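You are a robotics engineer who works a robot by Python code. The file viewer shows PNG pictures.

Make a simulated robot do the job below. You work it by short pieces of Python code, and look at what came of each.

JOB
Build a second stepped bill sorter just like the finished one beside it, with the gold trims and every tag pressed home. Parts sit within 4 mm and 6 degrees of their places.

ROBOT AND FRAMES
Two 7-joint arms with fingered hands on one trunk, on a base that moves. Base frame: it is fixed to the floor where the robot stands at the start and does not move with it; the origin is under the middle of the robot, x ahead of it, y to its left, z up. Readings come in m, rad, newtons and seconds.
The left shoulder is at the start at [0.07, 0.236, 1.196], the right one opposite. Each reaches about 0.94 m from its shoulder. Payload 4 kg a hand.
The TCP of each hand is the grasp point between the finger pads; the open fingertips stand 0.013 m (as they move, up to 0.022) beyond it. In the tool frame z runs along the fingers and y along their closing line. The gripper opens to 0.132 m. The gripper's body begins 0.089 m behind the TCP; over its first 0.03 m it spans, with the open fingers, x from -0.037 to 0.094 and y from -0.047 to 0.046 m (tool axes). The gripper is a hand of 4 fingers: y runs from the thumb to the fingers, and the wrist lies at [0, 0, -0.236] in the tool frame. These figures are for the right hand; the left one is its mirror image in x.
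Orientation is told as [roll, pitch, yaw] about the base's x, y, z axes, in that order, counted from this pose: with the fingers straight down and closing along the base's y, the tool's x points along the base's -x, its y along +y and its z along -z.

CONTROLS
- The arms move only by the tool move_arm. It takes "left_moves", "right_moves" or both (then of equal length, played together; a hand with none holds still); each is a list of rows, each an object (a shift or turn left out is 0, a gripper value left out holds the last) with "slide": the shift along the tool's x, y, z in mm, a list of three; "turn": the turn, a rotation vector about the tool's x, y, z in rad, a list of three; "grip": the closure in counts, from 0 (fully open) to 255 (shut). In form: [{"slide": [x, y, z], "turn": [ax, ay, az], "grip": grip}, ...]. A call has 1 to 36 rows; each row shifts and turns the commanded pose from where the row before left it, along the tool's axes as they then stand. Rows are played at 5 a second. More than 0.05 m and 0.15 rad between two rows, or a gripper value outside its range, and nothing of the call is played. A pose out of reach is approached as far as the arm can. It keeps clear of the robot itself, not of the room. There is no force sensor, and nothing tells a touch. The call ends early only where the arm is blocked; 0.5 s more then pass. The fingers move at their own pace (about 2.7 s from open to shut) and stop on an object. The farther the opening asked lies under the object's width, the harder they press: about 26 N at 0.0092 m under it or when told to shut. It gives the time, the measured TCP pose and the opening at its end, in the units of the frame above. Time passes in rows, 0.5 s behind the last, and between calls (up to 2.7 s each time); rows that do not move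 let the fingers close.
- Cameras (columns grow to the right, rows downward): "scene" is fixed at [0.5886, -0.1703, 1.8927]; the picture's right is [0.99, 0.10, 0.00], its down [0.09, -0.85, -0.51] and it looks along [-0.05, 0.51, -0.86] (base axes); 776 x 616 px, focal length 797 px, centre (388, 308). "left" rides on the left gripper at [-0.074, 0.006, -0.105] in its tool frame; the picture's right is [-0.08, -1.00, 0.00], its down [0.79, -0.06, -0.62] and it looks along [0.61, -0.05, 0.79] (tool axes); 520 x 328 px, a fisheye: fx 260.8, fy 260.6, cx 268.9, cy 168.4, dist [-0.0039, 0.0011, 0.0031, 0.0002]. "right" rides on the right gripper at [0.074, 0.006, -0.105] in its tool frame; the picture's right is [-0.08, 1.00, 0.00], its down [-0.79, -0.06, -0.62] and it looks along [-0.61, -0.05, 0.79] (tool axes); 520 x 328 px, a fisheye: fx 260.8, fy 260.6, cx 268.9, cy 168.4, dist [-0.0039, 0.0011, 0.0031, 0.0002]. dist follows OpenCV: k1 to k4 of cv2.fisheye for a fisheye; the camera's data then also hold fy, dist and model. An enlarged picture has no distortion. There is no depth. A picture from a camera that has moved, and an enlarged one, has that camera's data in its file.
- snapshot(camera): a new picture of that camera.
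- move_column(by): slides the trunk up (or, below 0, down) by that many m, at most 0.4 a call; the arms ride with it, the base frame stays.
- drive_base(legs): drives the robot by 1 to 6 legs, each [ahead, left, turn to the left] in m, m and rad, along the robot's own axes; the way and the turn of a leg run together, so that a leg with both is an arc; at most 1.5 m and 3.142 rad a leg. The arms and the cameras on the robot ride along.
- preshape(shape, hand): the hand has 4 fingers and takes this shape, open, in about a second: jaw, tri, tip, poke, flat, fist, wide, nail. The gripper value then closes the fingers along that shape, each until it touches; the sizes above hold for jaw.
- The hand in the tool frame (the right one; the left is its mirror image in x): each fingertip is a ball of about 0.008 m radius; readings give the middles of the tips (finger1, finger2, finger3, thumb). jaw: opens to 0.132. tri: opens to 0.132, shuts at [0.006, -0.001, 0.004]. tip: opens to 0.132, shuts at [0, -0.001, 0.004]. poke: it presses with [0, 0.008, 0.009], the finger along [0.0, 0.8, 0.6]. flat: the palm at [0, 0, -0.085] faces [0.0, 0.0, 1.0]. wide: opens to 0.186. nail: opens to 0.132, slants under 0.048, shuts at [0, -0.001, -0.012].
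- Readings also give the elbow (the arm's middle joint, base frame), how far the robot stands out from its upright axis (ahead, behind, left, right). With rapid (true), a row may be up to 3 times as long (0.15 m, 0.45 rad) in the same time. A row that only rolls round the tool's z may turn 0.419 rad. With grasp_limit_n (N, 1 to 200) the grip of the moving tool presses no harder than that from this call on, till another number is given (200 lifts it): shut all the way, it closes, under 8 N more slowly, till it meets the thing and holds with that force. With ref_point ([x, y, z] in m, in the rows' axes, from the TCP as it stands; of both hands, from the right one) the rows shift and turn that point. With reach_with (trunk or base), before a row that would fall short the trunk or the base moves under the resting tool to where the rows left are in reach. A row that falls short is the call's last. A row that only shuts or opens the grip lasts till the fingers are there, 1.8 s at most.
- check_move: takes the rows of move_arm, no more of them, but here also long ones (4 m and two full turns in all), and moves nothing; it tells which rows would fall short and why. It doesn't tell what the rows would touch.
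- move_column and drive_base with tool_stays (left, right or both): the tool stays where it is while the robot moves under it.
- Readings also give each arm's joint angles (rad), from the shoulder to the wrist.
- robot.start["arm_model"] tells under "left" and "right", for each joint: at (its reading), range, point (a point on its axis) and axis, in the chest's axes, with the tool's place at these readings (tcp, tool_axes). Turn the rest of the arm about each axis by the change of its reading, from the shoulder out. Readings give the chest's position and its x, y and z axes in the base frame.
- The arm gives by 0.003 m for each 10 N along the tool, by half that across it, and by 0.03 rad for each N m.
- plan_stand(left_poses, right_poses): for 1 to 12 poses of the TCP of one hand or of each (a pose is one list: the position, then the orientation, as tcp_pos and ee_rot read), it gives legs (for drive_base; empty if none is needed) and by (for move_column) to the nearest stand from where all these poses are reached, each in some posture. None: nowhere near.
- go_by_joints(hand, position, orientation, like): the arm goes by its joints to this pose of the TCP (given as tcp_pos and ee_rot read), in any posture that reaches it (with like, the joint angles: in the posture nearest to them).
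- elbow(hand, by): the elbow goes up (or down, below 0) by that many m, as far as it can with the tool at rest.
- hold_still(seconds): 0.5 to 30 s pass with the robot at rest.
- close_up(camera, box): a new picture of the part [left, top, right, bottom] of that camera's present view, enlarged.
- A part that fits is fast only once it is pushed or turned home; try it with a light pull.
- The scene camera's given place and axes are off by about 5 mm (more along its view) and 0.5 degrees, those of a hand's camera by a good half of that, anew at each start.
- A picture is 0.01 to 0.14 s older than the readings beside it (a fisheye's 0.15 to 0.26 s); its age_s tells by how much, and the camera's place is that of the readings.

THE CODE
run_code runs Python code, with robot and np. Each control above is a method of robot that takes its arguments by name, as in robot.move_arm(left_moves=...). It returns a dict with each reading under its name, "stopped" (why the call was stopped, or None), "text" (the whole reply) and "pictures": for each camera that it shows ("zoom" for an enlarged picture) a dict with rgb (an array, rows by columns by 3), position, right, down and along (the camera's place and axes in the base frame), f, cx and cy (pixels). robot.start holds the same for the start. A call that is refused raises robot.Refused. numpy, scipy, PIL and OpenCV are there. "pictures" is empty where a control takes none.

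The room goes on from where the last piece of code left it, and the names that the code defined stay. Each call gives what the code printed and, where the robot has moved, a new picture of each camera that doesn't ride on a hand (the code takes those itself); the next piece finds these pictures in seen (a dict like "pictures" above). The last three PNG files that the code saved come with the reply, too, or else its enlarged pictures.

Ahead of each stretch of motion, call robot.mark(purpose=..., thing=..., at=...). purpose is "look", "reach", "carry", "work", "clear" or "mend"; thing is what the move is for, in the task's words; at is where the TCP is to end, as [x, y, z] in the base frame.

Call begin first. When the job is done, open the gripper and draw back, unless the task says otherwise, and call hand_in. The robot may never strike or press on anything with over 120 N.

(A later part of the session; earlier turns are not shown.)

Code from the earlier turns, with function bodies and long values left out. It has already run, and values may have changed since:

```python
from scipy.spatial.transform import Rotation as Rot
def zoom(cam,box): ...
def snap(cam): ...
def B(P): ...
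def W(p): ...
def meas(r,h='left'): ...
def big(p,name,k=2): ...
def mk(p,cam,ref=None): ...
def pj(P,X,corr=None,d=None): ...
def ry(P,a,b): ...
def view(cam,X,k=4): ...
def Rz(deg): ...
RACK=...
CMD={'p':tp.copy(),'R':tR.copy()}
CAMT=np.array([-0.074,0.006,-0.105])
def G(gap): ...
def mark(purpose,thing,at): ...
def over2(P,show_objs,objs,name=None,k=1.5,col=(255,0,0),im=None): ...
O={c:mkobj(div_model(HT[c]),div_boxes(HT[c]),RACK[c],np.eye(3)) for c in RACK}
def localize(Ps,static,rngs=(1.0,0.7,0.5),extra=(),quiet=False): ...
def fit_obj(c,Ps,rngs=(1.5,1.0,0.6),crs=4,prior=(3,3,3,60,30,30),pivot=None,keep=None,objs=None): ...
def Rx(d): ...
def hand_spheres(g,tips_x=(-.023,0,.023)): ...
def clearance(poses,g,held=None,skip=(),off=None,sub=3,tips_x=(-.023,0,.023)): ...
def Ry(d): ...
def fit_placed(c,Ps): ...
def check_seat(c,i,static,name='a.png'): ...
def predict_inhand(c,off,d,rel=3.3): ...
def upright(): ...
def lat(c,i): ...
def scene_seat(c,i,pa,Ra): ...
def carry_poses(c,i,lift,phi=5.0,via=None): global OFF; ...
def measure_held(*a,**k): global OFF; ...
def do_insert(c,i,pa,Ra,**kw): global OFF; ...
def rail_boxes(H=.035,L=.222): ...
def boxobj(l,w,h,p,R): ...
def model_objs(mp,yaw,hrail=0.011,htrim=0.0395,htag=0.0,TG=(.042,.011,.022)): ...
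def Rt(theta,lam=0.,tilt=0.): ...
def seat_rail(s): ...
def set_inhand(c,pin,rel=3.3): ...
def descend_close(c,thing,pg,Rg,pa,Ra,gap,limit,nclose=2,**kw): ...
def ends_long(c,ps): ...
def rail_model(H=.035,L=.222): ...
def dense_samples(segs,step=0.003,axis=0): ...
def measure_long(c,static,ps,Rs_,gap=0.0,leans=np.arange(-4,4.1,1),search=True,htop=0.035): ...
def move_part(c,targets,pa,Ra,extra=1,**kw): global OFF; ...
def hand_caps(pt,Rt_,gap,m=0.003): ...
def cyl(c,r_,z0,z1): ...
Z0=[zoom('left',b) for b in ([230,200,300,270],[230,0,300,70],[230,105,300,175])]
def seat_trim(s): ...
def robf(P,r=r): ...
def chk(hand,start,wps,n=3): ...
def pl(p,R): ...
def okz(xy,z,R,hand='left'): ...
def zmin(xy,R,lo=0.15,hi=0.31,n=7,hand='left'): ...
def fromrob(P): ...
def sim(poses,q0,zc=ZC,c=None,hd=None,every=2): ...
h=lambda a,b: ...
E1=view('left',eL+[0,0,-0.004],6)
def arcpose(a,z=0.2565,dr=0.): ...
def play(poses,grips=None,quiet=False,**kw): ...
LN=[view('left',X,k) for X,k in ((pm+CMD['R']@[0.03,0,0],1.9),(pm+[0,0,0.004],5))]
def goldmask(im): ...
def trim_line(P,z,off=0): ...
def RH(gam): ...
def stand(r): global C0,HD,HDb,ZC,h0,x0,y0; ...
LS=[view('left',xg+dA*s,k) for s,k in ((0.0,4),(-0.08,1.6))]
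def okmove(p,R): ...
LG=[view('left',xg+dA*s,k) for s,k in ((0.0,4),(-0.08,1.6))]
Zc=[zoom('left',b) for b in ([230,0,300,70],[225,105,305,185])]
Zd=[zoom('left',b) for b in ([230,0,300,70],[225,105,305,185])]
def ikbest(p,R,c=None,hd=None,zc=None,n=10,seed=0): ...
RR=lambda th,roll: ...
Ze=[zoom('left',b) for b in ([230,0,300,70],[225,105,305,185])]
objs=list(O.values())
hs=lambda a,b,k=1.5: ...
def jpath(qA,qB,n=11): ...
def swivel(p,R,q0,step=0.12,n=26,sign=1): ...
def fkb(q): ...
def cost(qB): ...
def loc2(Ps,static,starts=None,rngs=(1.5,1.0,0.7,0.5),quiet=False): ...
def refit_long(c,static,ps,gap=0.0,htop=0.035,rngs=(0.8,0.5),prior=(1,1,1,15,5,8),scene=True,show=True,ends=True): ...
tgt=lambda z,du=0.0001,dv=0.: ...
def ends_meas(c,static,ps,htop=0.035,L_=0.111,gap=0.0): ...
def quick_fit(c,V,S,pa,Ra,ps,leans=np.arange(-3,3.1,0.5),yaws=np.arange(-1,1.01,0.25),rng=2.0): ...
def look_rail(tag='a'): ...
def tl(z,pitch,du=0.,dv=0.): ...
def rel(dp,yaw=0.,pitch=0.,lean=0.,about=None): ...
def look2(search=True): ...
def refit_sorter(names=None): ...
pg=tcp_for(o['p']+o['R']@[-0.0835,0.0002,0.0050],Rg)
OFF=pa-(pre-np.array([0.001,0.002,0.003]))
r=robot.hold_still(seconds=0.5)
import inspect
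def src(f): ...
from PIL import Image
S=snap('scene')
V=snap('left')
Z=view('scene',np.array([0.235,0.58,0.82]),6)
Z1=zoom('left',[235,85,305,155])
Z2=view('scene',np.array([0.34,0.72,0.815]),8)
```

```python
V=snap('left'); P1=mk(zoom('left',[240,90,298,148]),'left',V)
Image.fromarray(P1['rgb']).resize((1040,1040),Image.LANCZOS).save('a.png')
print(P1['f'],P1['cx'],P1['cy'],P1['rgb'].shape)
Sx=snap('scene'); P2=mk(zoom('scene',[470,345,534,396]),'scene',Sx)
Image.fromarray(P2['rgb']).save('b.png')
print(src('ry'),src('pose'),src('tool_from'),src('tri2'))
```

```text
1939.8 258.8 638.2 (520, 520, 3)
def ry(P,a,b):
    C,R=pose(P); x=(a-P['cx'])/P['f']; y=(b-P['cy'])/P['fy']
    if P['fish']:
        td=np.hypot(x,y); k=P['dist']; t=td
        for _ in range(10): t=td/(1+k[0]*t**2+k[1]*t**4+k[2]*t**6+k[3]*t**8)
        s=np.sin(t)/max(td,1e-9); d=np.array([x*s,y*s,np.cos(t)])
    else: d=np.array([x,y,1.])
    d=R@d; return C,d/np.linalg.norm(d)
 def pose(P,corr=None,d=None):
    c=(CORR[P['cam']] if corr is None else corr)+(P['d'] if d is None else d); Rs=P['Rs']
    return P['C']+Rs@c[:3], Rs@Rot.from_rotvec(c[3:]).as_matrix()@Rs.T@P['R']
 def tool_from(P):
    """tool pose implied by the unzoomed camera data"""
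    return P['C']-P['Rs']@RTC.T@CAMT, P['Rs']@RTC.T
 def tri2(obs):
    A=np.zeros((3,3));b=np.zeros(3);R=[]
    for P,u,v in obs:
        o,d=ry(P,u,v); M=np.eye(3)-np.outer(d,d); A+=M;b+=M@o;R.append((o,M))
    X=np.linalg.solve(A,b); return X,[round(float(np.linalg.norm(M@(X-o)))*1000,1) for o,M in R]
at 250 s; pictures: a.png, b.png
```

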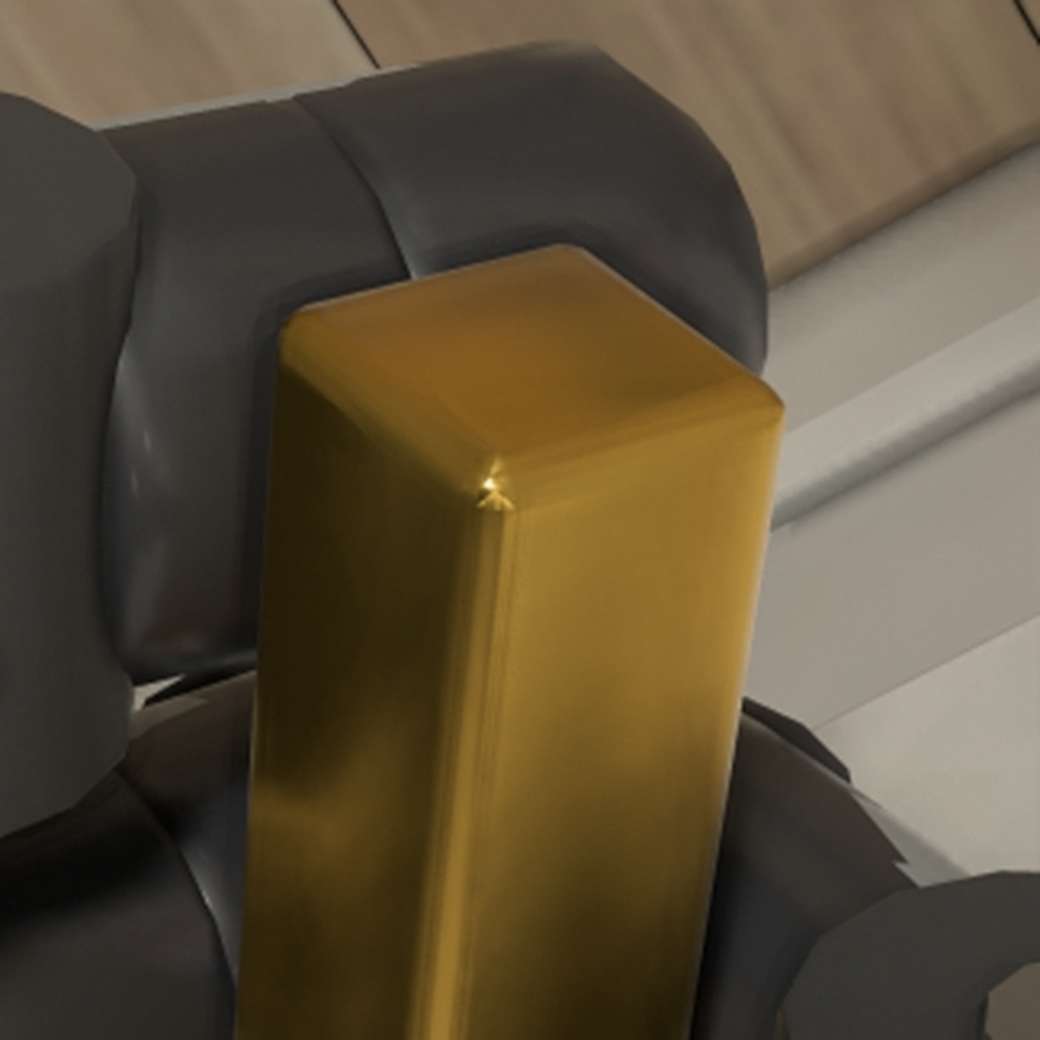

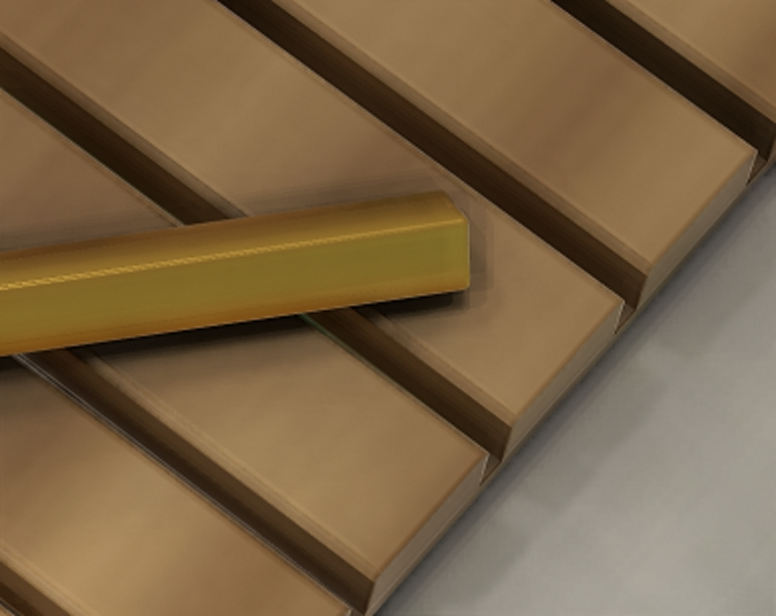

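```python
from scipy.optimize import least_squares, minimize_scalar
pa,Ra=meas(CMD['last'])
sil=[(277,360),(256,680),(237,1030),(783,430),(743,700),(690,1030),(310,304),(430,274),(540,247),(600,260),(680,320),(765,382)]
rays=[ry(P1,*h(*q)) for q in sil]
ridge=[ry(P1,*h(*q)) for q in [(494,520),(437,1030)]]; corner=ry(P1,*h(492,478))
def sdf(X,a,b,r):
    q=np.abs(X-[0.11325,0,0])-np.array([0.11325-r,a/2-r,b/2-r]); return np.linalg.norm(np.maximum(q,0),axis=-1)+np.minimum(q.max(-1),0)-r
ts=np.linspace(0.09,0.15,1201)
def res(x,r,sgn=None):
    p=pa+Rz(53.5)@x[:3]*1e-3; R=Rz(53.5+x[3])@Ry(x[4])@Rx(x[5]); d=x[6] if sgn is None else sgn
    a,b=(9.25+d/2)*1e-3,(9.25-d/2)*1e-3
    out=[sdf((C+ts[:,None]*dd-p)@R,a,b,r).min()*1e3 for C,dd in rays]
    e=np.array([0,a/2-r*0.293,b/2-r*0.293])
    for C,dd in ridge:
        c_,d_=R.T@(C-p),R.T@dd; n=np.cross(d_,[1,0,0]); out.append((e-c_)@n/np.linalg.norm(n)*1e3*0.7)
    C,dd=corner; c_,d_=R.T@(C-p),R.T@dd; e2=np.array([r*0.42,a/2-r*0.42,b/2-r*0.42]); w=(e2-c_)-((e2-c_)@d_)*d_; out+=list(w*1e3*0.7)
    out.append((x[4]-3.0)*0.05)
    return np.array(out)
for r_ in (0.0007,0.001,0.0013):
  for sg in (None,0.5,-0.5):
    s_=least_squares(res,[-29,0,8,0,3,50,0],args=(r_,sg),diff_step=None,x_scale=1,method='trf',jac='3-point')
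    print(r_,sg,np.round(s_.x,2),round(s_.cost,4))
```

```text
0.0007 None [-32.82  -0.73  17.63  -1.22   2.85  50.91   0.2 ] 0.0076
0.0007 0.5 [-32.97  -0.73  17.95  -1.23   2.68  51.63   0.  ] 0.0149
0.0007 -0.5 [-32.61  -0.74  17.18  -1.21   3.11  49.26   0.  ] 0.0511
0.001 None [-33.67  -0.71  19.3   -1.22   2.81  50.91   0.18] 0.0078
0.001 0.5 [-33.82  -0.7   19.62  -1.23   2.59  51.7    0.  ] 0.0159
0.001 -0.5 [-33.47  -0.72  18.85  -1.18   2.93  49.14   0.  ] 0.0494
0.0013 None [-34.56  -0.68  21.04  -1.22   2.71  51.02   0.2 ] 0.0073
0.0013 0.5 [-34.7   -0.67  21.33  -1.26   2.5   51.87   0.  ] 0.0138
0.0013 -0.5 [-34.3   -0.71  20.45  -1.13   2.86  49.11   0.  ] 0.0428
at 250 s; pictures: none, as the robot has not moved
```

```python
found=[]
def scan(n,v,d=0):
    if isinstance(v,dict):
        if 'rgb' in v:
            C=v['C'] if 'C' in v else B(np.array(v['position']))
            found.append((n,v,C)); return
        if d<3:
            for k,w in list(v.items())[:40]: scan(f'{n}[{k!r}]',w,d+1)
    elif isinstance(v,(list,tuple)) and d<3:
        for i,w in enumerate(v[:40]): scan(f'{n}[{i}]',w,d+1)
for n,v in list(globals().items()):
    if n in('found','seen') or n.startswith('__'): continue
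    scan(n,v)
for n,v,C in found:
    if C[2]<1.5: print(n,np.round(C,3),round(v['f']),np.asarray(v['rgb']).shape)
```

```text
L0 [0.064 0.662 1.188] 261 (328, 520, 3)
st['pictures']['right'] [0.296 0.289 1.24 ] 261 (328, 520, 3)
st['pictures']['left'] [0.064 0.662 1.188] 261 (328, 520, 3)
s['pictures']['left'] [0.186 0.513 0.925] 261 (328, 520, 3)
CAL0[0] [0.064 0.662 1.188] 1135 (520, 520, 3)
CAL0[1] [0.064 0.662 1.188] 934 (520, 520, 3)
CAL0[2] [0.064 0.662 1.188] 1624 (520, 520, 3)
L1 [0.263 0.377 0.603] 449 (520, 520, 3)
P [0.186 0.513 0.925] 422 (520, 520, 3)
L2 [0.263 0.377 0.603] 1128 (520, 520, 3)
V1[0] [0.231 0.72  1.095] 904 (520, 520, 3)
V1[1] [0.231 0.72  1.095] 958 (520, 520, 3)
V1[2] [0.231 0.72  1.095] 520 (520, 520, 3)
V1[3] [0.231 0.72  1.095] 544 (520, 520, 3)
S2 [0.231 0.72  1.095] 261 (328, 520, 3)
F1[0] [0.231 0.72  1.095] 690 (520, 520, 3)
F1[1] [0.231 0.72  1.095] 723 (520, 520, 3)
L3 [0.263 0.377 0.603] 1097 (520, 520, 3)
S3 [0.189 0.727 1.029] 261 (328, 520, 3)
F2[0] [0.189 0.727 1.029] 715 (520, 520, 3)
V2[0] [0.189 0.727 1.029] 539 (520, 520, 3)
V2[1] [0.189 0.727 1.029] 594 (520, 520, 3)
V2[2] [0.189 0.727 1.029] 965 (520, 520, 3)
V2[3] [0.189 0.727 1.029] 856 (520, 520, 3)
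groups[0][0] [0.231 0.72  1.095] 904 (520, 520, 3)
groups[0][1] [0.231 0.72  1.095] 958 (520, 520, 3)
groups[0][2] [0.231 0.72  1.095] 520 (520, 520, 3)
groups[0][3] [0.231 0.72  1.095] 544 (520, 520, 3)
groups[1][0] [0.189 0.727 1.029] 539 (520, 520, 3)
groups[1][1] [0.189 0.727 1.029] 594 (520, 520, 3)
groups[1][2] [0.189 0.727 1.029] 965 (520, 520, 3)
groups[1][3] [0.189 0.727 1.029] 856 (520, 520, 3)
obs[15][0] [0.231 0.72  1.095] 544 (520, 520, 3)
obs[16][0] [0.231 0.72  1.095] 544 (520, 520, 3)
obs[17][0] [0.231 0.72  1.095] 544 (520, 520, 3)
obs[18][0] [0.231 0.72  1.095] 544 (520, 520, 3)
obs[19][0] [0.231 0.72  1.095] 544 (520, 520, 3)
obs[20][0] [0.231 0.72  1.095] 544 (520, 520, 3)
obs[21][0] [0.231 0.72  1.095] 544 (520, 520, 3)
obs[22][0] [0.231 0.72  1.095] 544 (520, 520, 3)
Pz [0.189 0.727 1.029] 1164 (520, 520, 3)
Vg[0] [0.27  0.733 0.984] 708 (520, 520, 3)
Vg[1] [0.27  0.733 0.984] 520 (520, 520, 3)
Vh[0] [0.268 0.732 1.015] 571 (520, 520, 3)
Vh[1] [0.268 0.732 1.015] 298 (520, 520, 3)
Lh [0.268 0.732 1.015] 261 (328, 520, 3)
V [0.186 0.512 0.925] 261 (328, 520, 3)
R1 [0.485 0.505 0.701] 866 (520, 520, 3)
Vn [0.406 0.616 0.947] 1032 (520, 520, 3)
Vf [0.422 0.78  0.981] 491 (520, 520, 3)
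Vn2 [0.422 0.78  0.981] 869 (520, 520, 3)
Vw [0.409 0.616 0.95 ] 349 (520, 520, 3)
Ps[3] [0.231 0.72  1.095] 544 (520, 520, 3)
Ps[4] [0.189 0.727 1.029] 856 (520, 520, 3)
La [0.064 0.662 1.188] 492 (520, 520, 3)
Lb [0.064 0.662 1.188] 511 (520, 520, 3)
Lc [0.064 0.662 1.188] 934 (520, 520, 3)
s0 [0.028 0.629 0.924] 261 (328, 520, 3)
Z0[0] [0.028 0.629 0.924] 1776 (520, 520, 3)
Z0[1] [0.028 0.629 0.924] 1421 (520, 520, 3)
Z0[2] [0.028 0.629 0.924] 1887 (520, 520, 3)
Z1 [0.186 0.512 0.925] 1844 (520, 520, 3)
ZR0[0] [0.485 0.505 0.701] 913 (520, 520, 3)
ZR0[1] [0.485 0.505 0.701] 261 (328, 520, 3)
PR [0.485 0.505 0.701] 913 (520, 520, 3)
PF [0.485 0.505 0.701] 261 (328, 520, 3)
ob[0][0] [0.262 0.364 0.434] 1252 (520, 520, 3)
ob[1][0] [0.261 0.363 0.564] 1224 (520, 520, 3)
LV[0] [0.263 0.377 0.603] 449 (520, 520, 3)
LV[1] [0.263 0.377 0.603] 1128 (520, 520, 3)
LV[2] [0.263 0.377 0.603] 1097 (520, 520, 3)
LW[0] [0.261 0.363 0.564] 447 (520, 520, 3)
LW[1] [0.261 0.363 0.564] 1224 (520, 520, 3)
LN[0] [0.182 0.492 0.363] 384 (520, 520, 3)
LN[1] [0.182 0.492 0.363] 1264 (520, 520, 3)
E1 [0.168 0.342 0.361] 1443 (520, 520, 3)
E2 [0.484 0.506 0.572] 1271 (520, 520, 3)
Rv [0.598 0.381 0.571] 1102 (520, 520, 3)
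LS[0] [0.426 0.31  0.388] 964 (520, 520, 3)
LS[1] [0.426 0.31  0.388] 297 (520, 520, 3)
LG[0] [0.433 0.316 0.366] 981 (520, 520, 3)
LG[1] [0.433 0.316 0.366] 296 (520, 520, 3)
Zc[0] [0.433 0.316 0.366] 1421 (520, 520, 3)
Zc[1] [0.433 0.316 0.366] 1650 (520, 520, 3)
Zd[0] [0.432 0.317 0.396] 1421 (520, 520, 3)
Zd[1] [0.432 0.317 0.396] 1650 (520, 520, 3)
Ze[0] [0.342 0.549 0.895] 1421 (520, 520, 3)
Ze[1] [0.342 0.549 0.895] 1650 (520, 520, 3)
L[0][0] [0.342 0.549 0.895] 298 (520, 520, 3)
L[1][0] [0.342 0.549 0.895] 709 (520, 520, 3)
VV[0] [0.614 0.647 0.959] 475 (520, 520, 3)
VV[1] [0.614 0.647 0.959] 322 (520, 520, 3)
VV[2] [0.614 0.647 0.959] 1064 (520, 520, 3)
P1 [0.186 0.512 0.925] 1940 (520, 520, 3)
at 250 s; pictures: none, as the robot has not moved
```

```python
im=np.concatenate([np.concatenate([Z0[0]['rgb'],Z0[1]['rgb']],1),np.concatenate([Z0[2]['rgb'],Ze[0]['rgb']],1)],0); Image.fromarray(im).save('a.png')
im=np.concatenate([np.concatenate([Zc[0]['rgb'],Zc[1]['rgb']],1),np.concatenate([Zd[0]['rgb'],Ze[1]['rgb']],1)],0); Image.fromarray(im).save('b.png')
im=np.concatenate([np.concatenate([E1['rgb'],LN[1]['rgb']],1),np.concatenate([LS[0]['rgb'],LG[0]['rgb']],1)],0); Image.fromarray(im).save('c.png')
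```

```text
at 250 s; pictures: a.png, b.png, c.png
```

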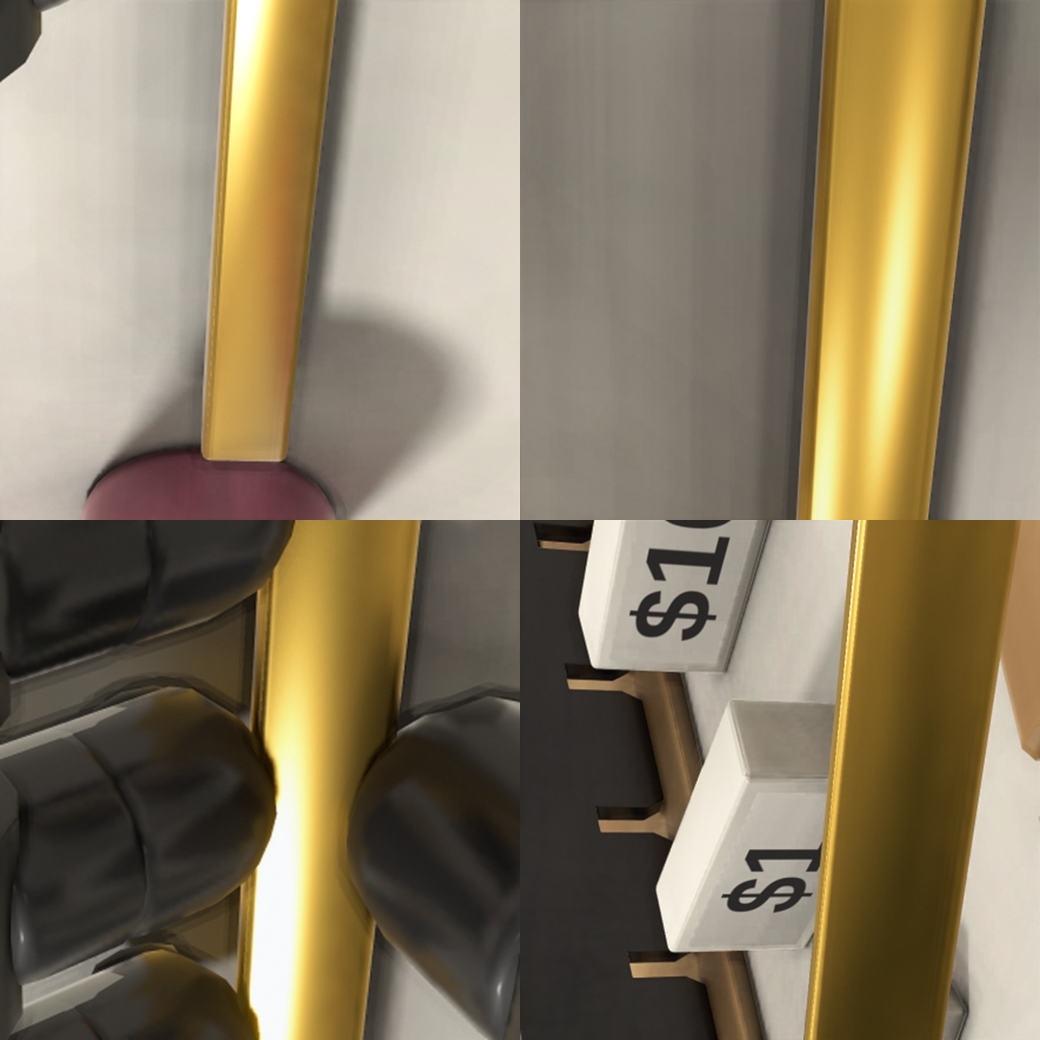

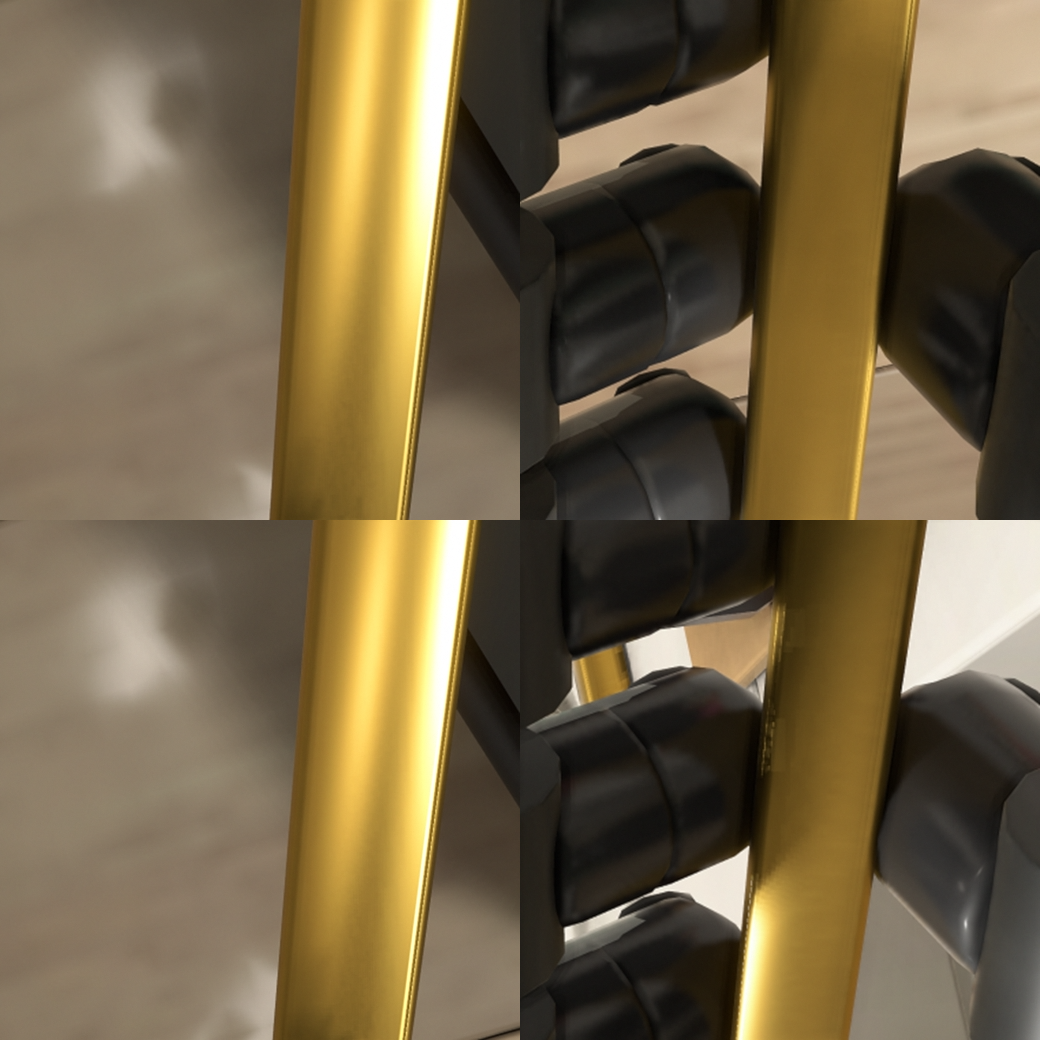

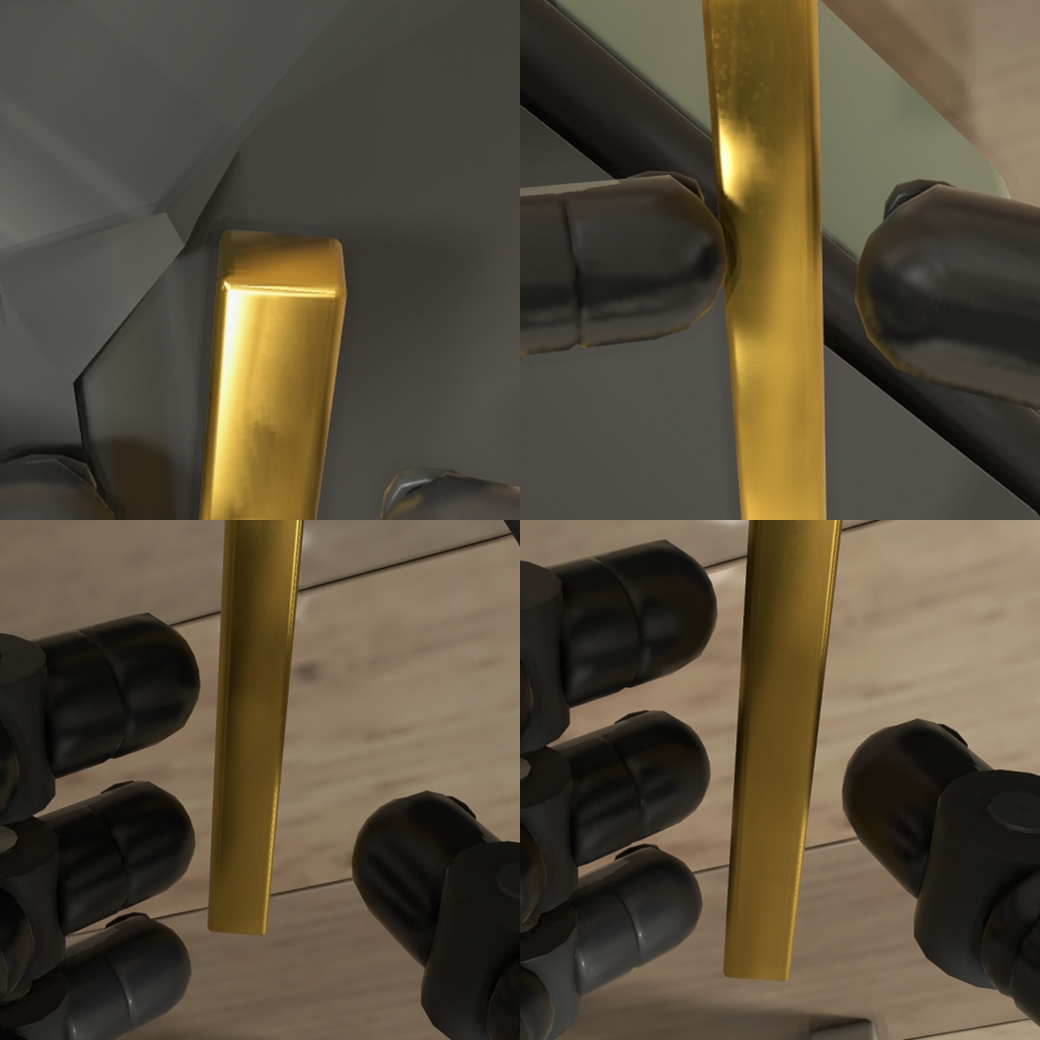

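```python
tiles=[];names=[]
Xe=np.array([0.343,0.722,0.817])
for n,v,C in found:
    if C[2]>1.5:
        P=v if 'C' in v else mk(v,'scene')
        q=pj(P,Xe); Hh,Ww=np.asarray(P['rgb']).shape[:2]
        if 0<q[0]<Ww and 0<q[1]<Hh:
            w=20*P['f']/797
            im=Image.fromarray(np.asarray(P['rgb'])).transform((240,240),Image.EXTENT,(q[0]-w,q[1]-w,q[0]+w,q[1]+w),Image.BICUBIC)
            a=np.asarray(im).astype(int); gold=((a[...,0]>120)&(a[...,2]<60)&(a[...,1]>90)).mean()
            if gold>0.01: tiles.append(np.asarray(im)); names.append((n,round(P['f'])))
print(names)
while len(tiles)%5: tiles.append(np.zeros((240,240,3),np.uint8))
Image.fromarray(np.concatenate([np.concatenate(tiles[i:i+5],1) for i in range(0,len(tiles),5)],0)).save('a.png')
from PIL import ImageDraw
im=Image.fromarray(P2['rgb']); d=ImageDraw.Draw(im); o=O['trimB']
for a,b in o['segs']:
    qa,qb=pj(P2,o['p']+o['R']@a),pj(P2,o['p']+o['R']@b); d.line([*qa,*qb],fill=(255,0,0))
im.save('b.png')
```

```text
[('S', 797), ('St[0]', 4757), ('L[2][0]', 3990), ('Z2', 6376), ('Sx', 797), ('P2', 9626)]
at 250 s; pictures: a.png, b.png
```

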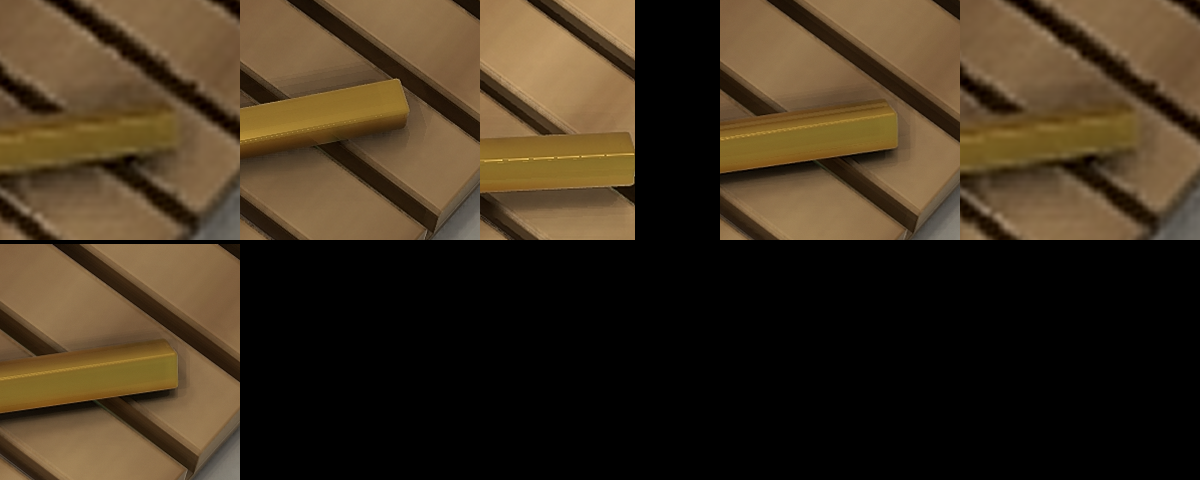

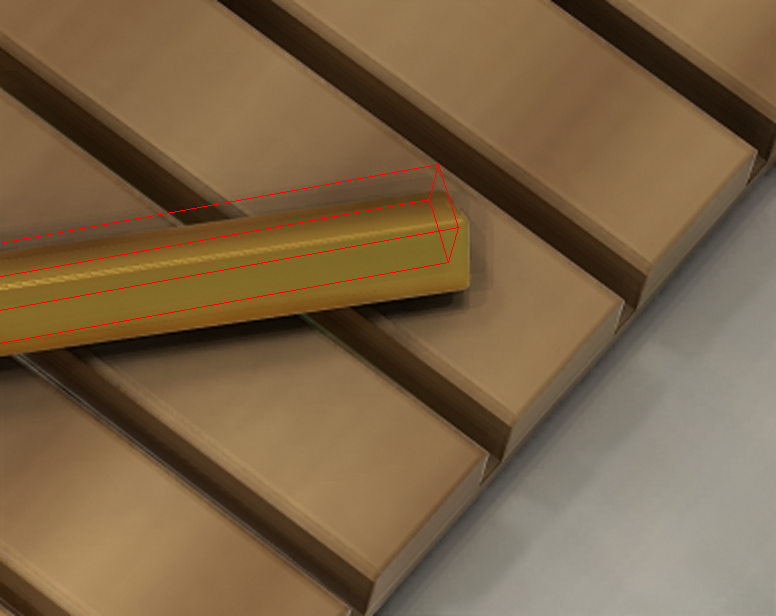

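```python
print(np.round(Rot.from_matrix(Rt(233.6,-3)@CMD['R'].T).as_rotvec(degrees=True),2))
p0,R0=CMD['p'].copy(),CMD['R'].copy()
ax=np.array([np.cos(np.radians(53.3)),np.sin(np.radians(53.3)),0])
piv=p0+[0,0,0.009]
def leanpose(a,dz=0):
    dR=Rot.from_rotvec(-ax*np.radians(a)).as_matrix(); return piv+dR@(p0-piv)+[0,0,dz],dR@R0
p1,R1=leanpose(20,0.001)
print('tool z',R1[:,2],'thumb dir',-R1[:,1])
for g in (0.0,0.018):
    HS=hand_spheres(g,(-.023,0,.023)); X=HS[:,:3]@R1.T+p1
    low=(X[:,2]-HS[:,3]); i=np.argsort(low)[:4]; print(g,np.round(np.c_[X[i],low[i]],4))
    print(clearance([(p1,R1)]*2,g,skip=['trimB'],off=np.zeros(3)))
mark('mend','gold trim',p1)
r=play([leanpose(a,0.001*a/20) for a in (3,8,13,18,20,20)])
V=snap('left'); P1=mk(zoom('left',[240,90,298,148]),'left',V)
Image.fromarray(V['rgb']).resize((1040,656),Image.LANCZOS).save('a.png')
Image.fromarray(P1['rgb']).save('b.png')
print(r['left_finger_gap'],r['left_fingertips'])
```

```text
[0.09 0.02 0.12]
tool z [ 0.3137 -0.2349 -0.92  ] thumb dir [-0.7395  0.5473 -0.3919]
0.0 [[0.2261 0.5754 0.8139 0.8044]
 [0.2228 0.5779 0.8152 0.8055]
 [0.2194 0.5804 0.8164 0.8066]
 [0.216  0.5829 0.8176 0.8077]]
{}
0.018 [[0.2195 0.5803 0.8104 0.8009]
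 [0.2164 0.5826 0.8118 0.8022]
 [0.2134 0.5849 0.8133 0.8035]
 [0.2103 0.5872 0.8147 0.8049]]
{}
t 251.9 stop None tcp [0.2332 0.5696 0.8206] dev mm [ 1.5 -1.7 -0.1] rot dev deg [ 0.03 -0.26  0.19] gap 0.0002 q [ 1.54  1.38 -2.12  1.64 -0.99  0.36 -0.01]
0.0002 [[-0.0228, 0.0011, 0.0021], [-0.0003, 0.0095, 0.0052], [0.0231, 0.0011, 0.0025], [-0.0003, -0.0028, 0.0005]]
at 252 s; pictures: scene, a.png, b.png
```

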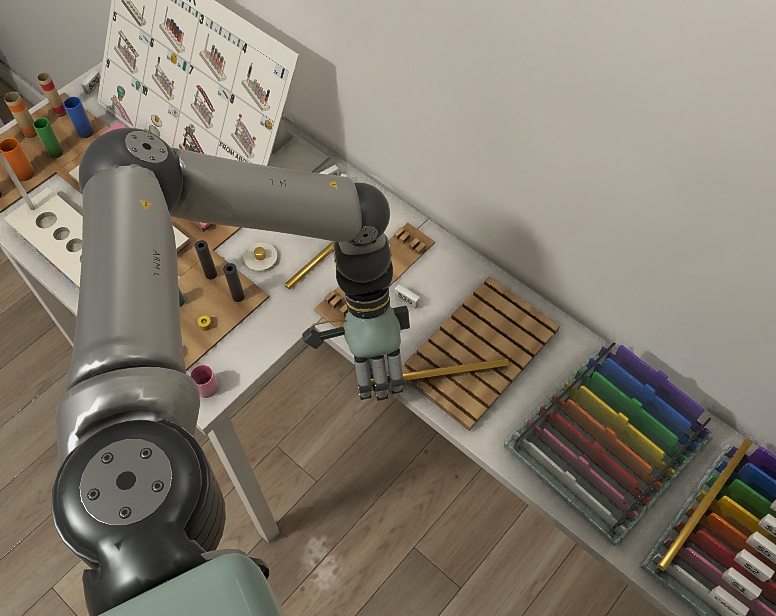

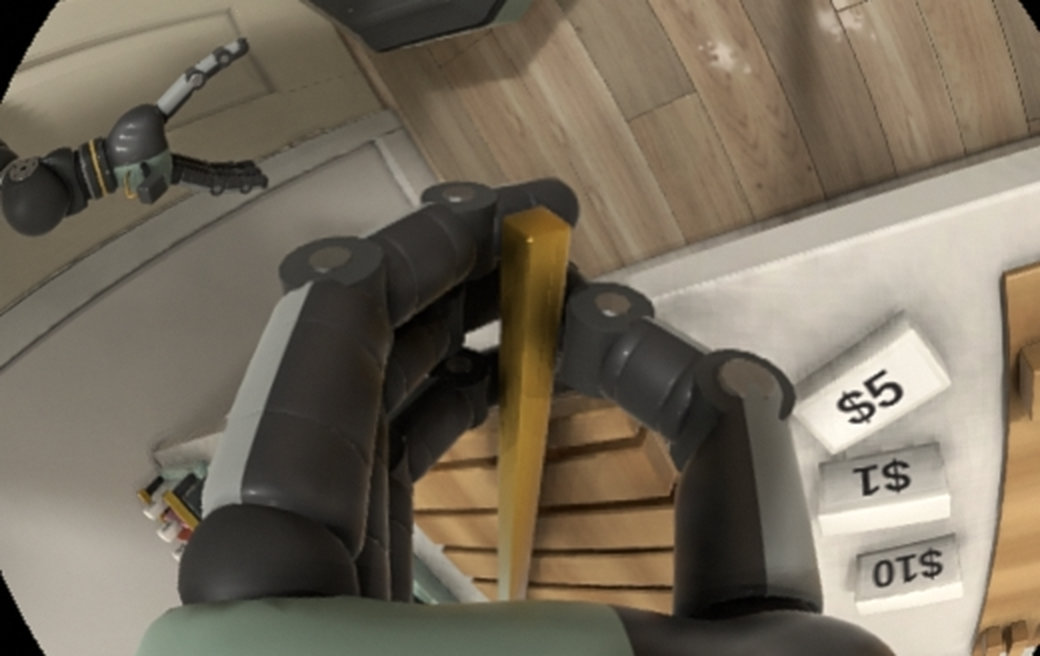

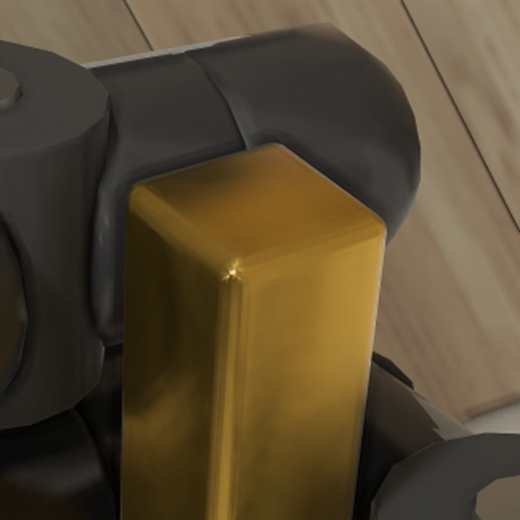

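```python
mark('mend','gold trim',CMD['p'])
r=play([(CMD['p'],CMD['R'])]*7,[G(0.005),G(0.009),G(0.013),G(0.017),G(0.021),None,None])
V=snap('left'); P1=mk(zoom('left',[230,90,310,170]),'left',V)
Image.fromarray(V['rgb']).resize((1040,656),Image.LANCZOS).save('a.png')
Image.fromarray(P1['rgb']).save('b.png')
Z2=view('scene',np.array([0.29,0.65,0.815]),4); Image.fromarray(Z2['rgb']).save('c.png')
print(r['left_finger_gap'],r['left_fingertips'])
```

```text
t 254.6 stop None tcp [0.233  0.5696 0.8207] dev mm [ 1.3 -1.7  0. ] rot dev deg [ 0.23 -0.27  0.19] gap 0.0211 q [ 1.54  1.38 -2.12  1.64 -0.99  0.36 -0.01]
0.0211 [[-0.0222, 0.019, 0.0051], [0.0001, 0.0177, 0.0047], [0.0231, 0.0188, 0.0045], [0.0003, -0.0205, 0.0045]]
at 255 s; pictures: scene, a.png, b.png, c.png
```

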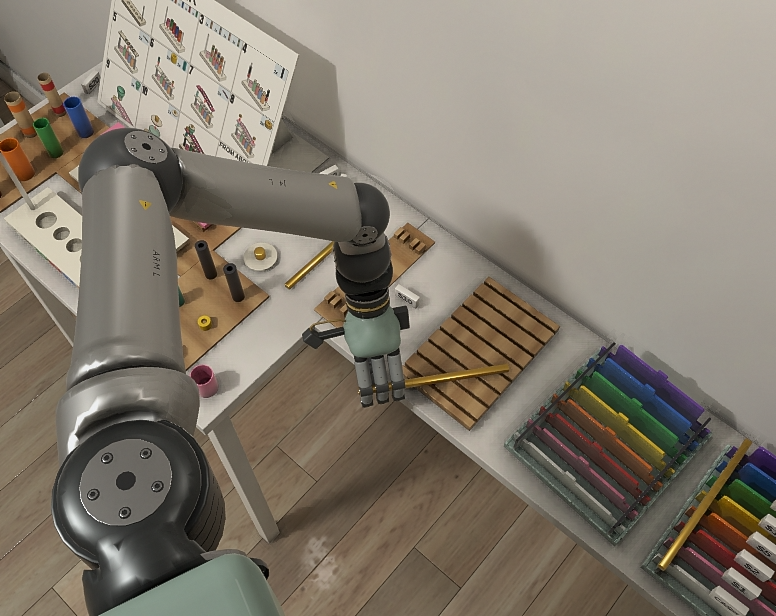

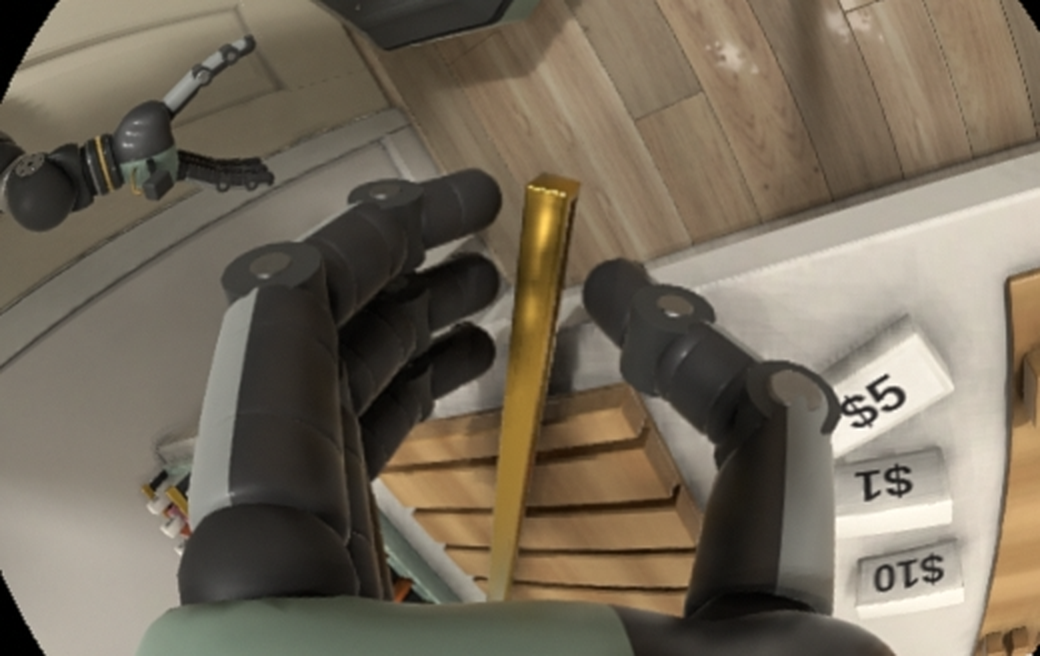

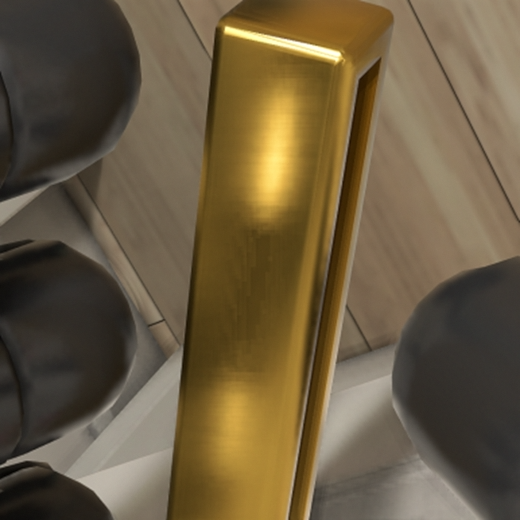

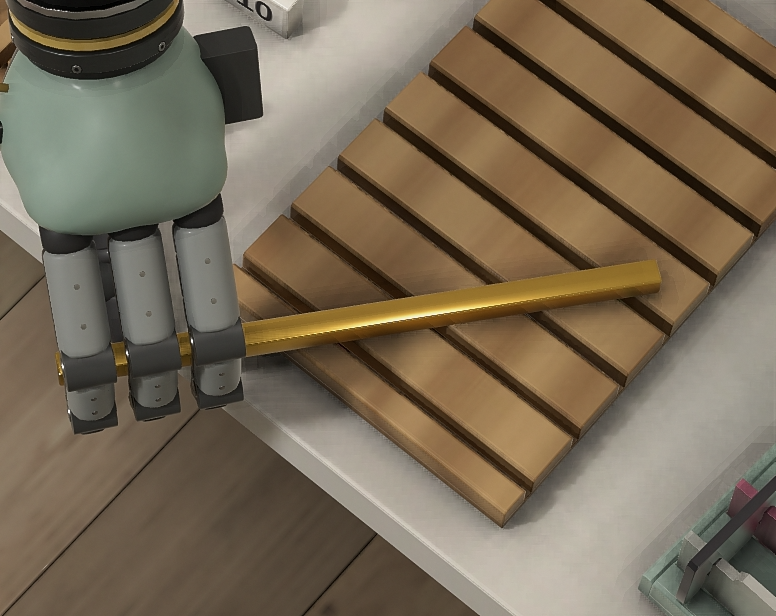

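```python
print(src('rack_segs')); print(type(RACK), RACK.keys() if isinstance(RACK,dict) else RACK); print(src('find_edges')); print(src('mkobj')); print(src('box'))
print(RACK['p'],RACK['R'] if isinstance(RACK,dict) else '')
V=snap('left')
def lz(box): return mk(zoom('left',box),'left',V)
PA=lz([200,150,380,310]); PB=lz([340,100,500,320]); PC=lz([225,80,315,200])
Sx=snap('scene'); PS=mk(zoom('scene',[350,320,520,455]),'scene',Sx)
for P in (PA,PB,PC): P['d']=np.r_[P['Rs'].T@(CMD['p']+OFF+CMD['R']@CAMT-P['C']),np.zeros(3)]
objs=list(O.values())
a=over2(PA,[RACK],[RACK],k=1.2); b=over2(PB,[O['$5'],O['$1'],O['$10']],objs,k=1.2)
Image.fromarray(np.concatenate([np.pad(x,((0,max(a.shape[0],b.shape[0])-x.shape[0]),(0,0),(0,0))) for x in (a,b)],1)).save('a.png')
over2(PS,[RACK],[RACK],'b.png',k=1.5)
```

```text
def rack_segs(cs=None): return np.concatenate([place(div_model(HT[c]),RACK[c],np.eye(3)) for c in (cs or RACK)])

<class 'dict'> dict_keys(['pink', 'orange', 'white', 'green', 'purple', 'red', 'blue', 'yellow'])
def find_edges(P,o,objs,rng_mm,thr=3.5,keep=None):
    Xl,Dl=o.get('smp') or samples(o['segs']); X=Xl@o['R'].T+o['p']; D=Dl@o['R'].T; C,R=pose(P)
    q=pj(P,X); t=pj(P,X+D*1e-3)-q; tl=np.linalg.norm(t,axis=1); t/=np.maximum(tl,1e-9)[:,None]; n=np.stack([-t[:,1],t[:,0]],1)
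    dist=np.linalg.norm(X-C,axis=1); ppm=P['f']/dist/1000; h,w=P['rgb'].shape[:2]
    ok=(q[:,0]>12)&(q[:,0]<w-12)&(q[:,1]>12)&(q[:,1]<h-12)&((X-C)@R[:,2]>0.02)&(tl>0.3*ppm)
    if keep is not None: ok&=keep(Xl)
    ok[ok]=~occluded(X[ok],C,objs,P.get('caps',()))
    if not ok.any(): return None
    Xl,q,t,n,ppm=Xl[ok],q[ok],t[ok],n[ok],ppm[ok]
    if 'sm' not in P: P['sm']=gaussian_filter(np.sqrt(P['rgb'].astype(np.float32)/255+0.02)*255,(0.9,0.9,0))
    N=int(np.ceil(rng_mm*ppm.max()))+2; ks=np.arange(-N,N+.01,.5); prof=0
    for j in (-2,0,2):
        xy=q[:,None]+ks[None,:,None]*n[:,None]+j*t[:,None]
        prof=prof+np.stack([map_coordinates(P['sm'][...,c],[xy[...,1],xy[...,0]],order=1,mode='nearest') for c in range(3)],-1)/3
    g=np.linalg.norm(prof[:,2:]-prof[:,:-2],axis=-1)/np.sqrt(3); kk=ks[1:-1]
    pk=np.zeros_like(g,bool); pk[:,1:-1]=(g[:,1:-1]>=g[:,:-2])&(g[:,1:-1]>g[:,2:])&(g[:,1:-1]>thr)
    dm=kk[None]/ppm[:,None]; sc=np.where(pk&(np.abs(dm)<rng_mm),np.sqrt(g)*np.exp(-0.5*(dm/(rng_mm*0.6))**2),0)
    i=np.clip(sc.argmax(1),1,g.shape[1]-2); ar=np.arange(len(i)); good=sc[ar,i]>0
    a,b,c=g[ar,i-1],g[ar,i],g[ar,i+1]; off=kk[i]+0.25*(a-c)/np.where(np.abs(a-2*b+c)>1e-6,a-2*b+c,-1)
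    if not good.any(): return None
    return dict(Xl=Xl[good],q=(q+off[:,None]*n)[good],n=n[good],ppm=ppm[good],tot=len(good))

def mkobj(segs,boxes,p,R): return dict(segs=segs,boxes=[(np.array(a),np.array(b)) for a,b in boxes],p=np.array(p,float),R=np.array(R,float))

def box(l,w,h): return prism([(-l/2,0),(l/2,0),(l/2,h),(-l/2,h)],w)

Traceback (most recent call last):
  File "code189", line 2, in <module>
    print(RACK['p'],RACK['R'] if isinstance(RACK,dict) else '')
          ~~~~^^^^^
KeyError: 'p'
at 255 s; pictures: none, as the robot has not moved
```

```python
V=snap('left')
def lz(box): return mk(zoom('left',box),'left',V)
PA=lz([200,150,380,310]); PB=lz([340,100,500,320]); PC=lz([235,80,315,200])
Sx=snap('scene'); PS=mk(zoom('scene',[350,320,520,455]),'scene',Sx)
pa,Ra=localize([PB],['$5','$1','$10'])
for P in (PA,PC): P['d']=PB['d']
objs=list(O.values())
over2(PB,[O['$5'],O['$1'],O['$10']],objs,'a.png',k=1.5)
tb=boxobj(0.2265,0.010,0.010,[0.2835,0.6405,0.812],Rz(52.5)); tb['piv']=O['trimB']['piv']; O['trimB']=tb
fit_obj('trimB',[PS],prior=(3,3,0.01,0.01,0.01,30))
over2(PS,[tb],[tb],'b.png',k=1.5)
over2(PC,[tb],[tb],'c.png',k=2)
```

```text
localize q 1.57 d [ 0.07  3.63  0.85 -0.57  0.08  0.42] n 166 med 0.16 act-cmd mm [2.08 3.35 2.84] deg [ 0.17 -0.3   0.24]
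fit trimB [0.286  0.6394 0.81  ] rot deg xyz [-0.    0.   52.21] [(57, 0.18)]
at 255 s; pictures: a.png, b.png, c.png
```

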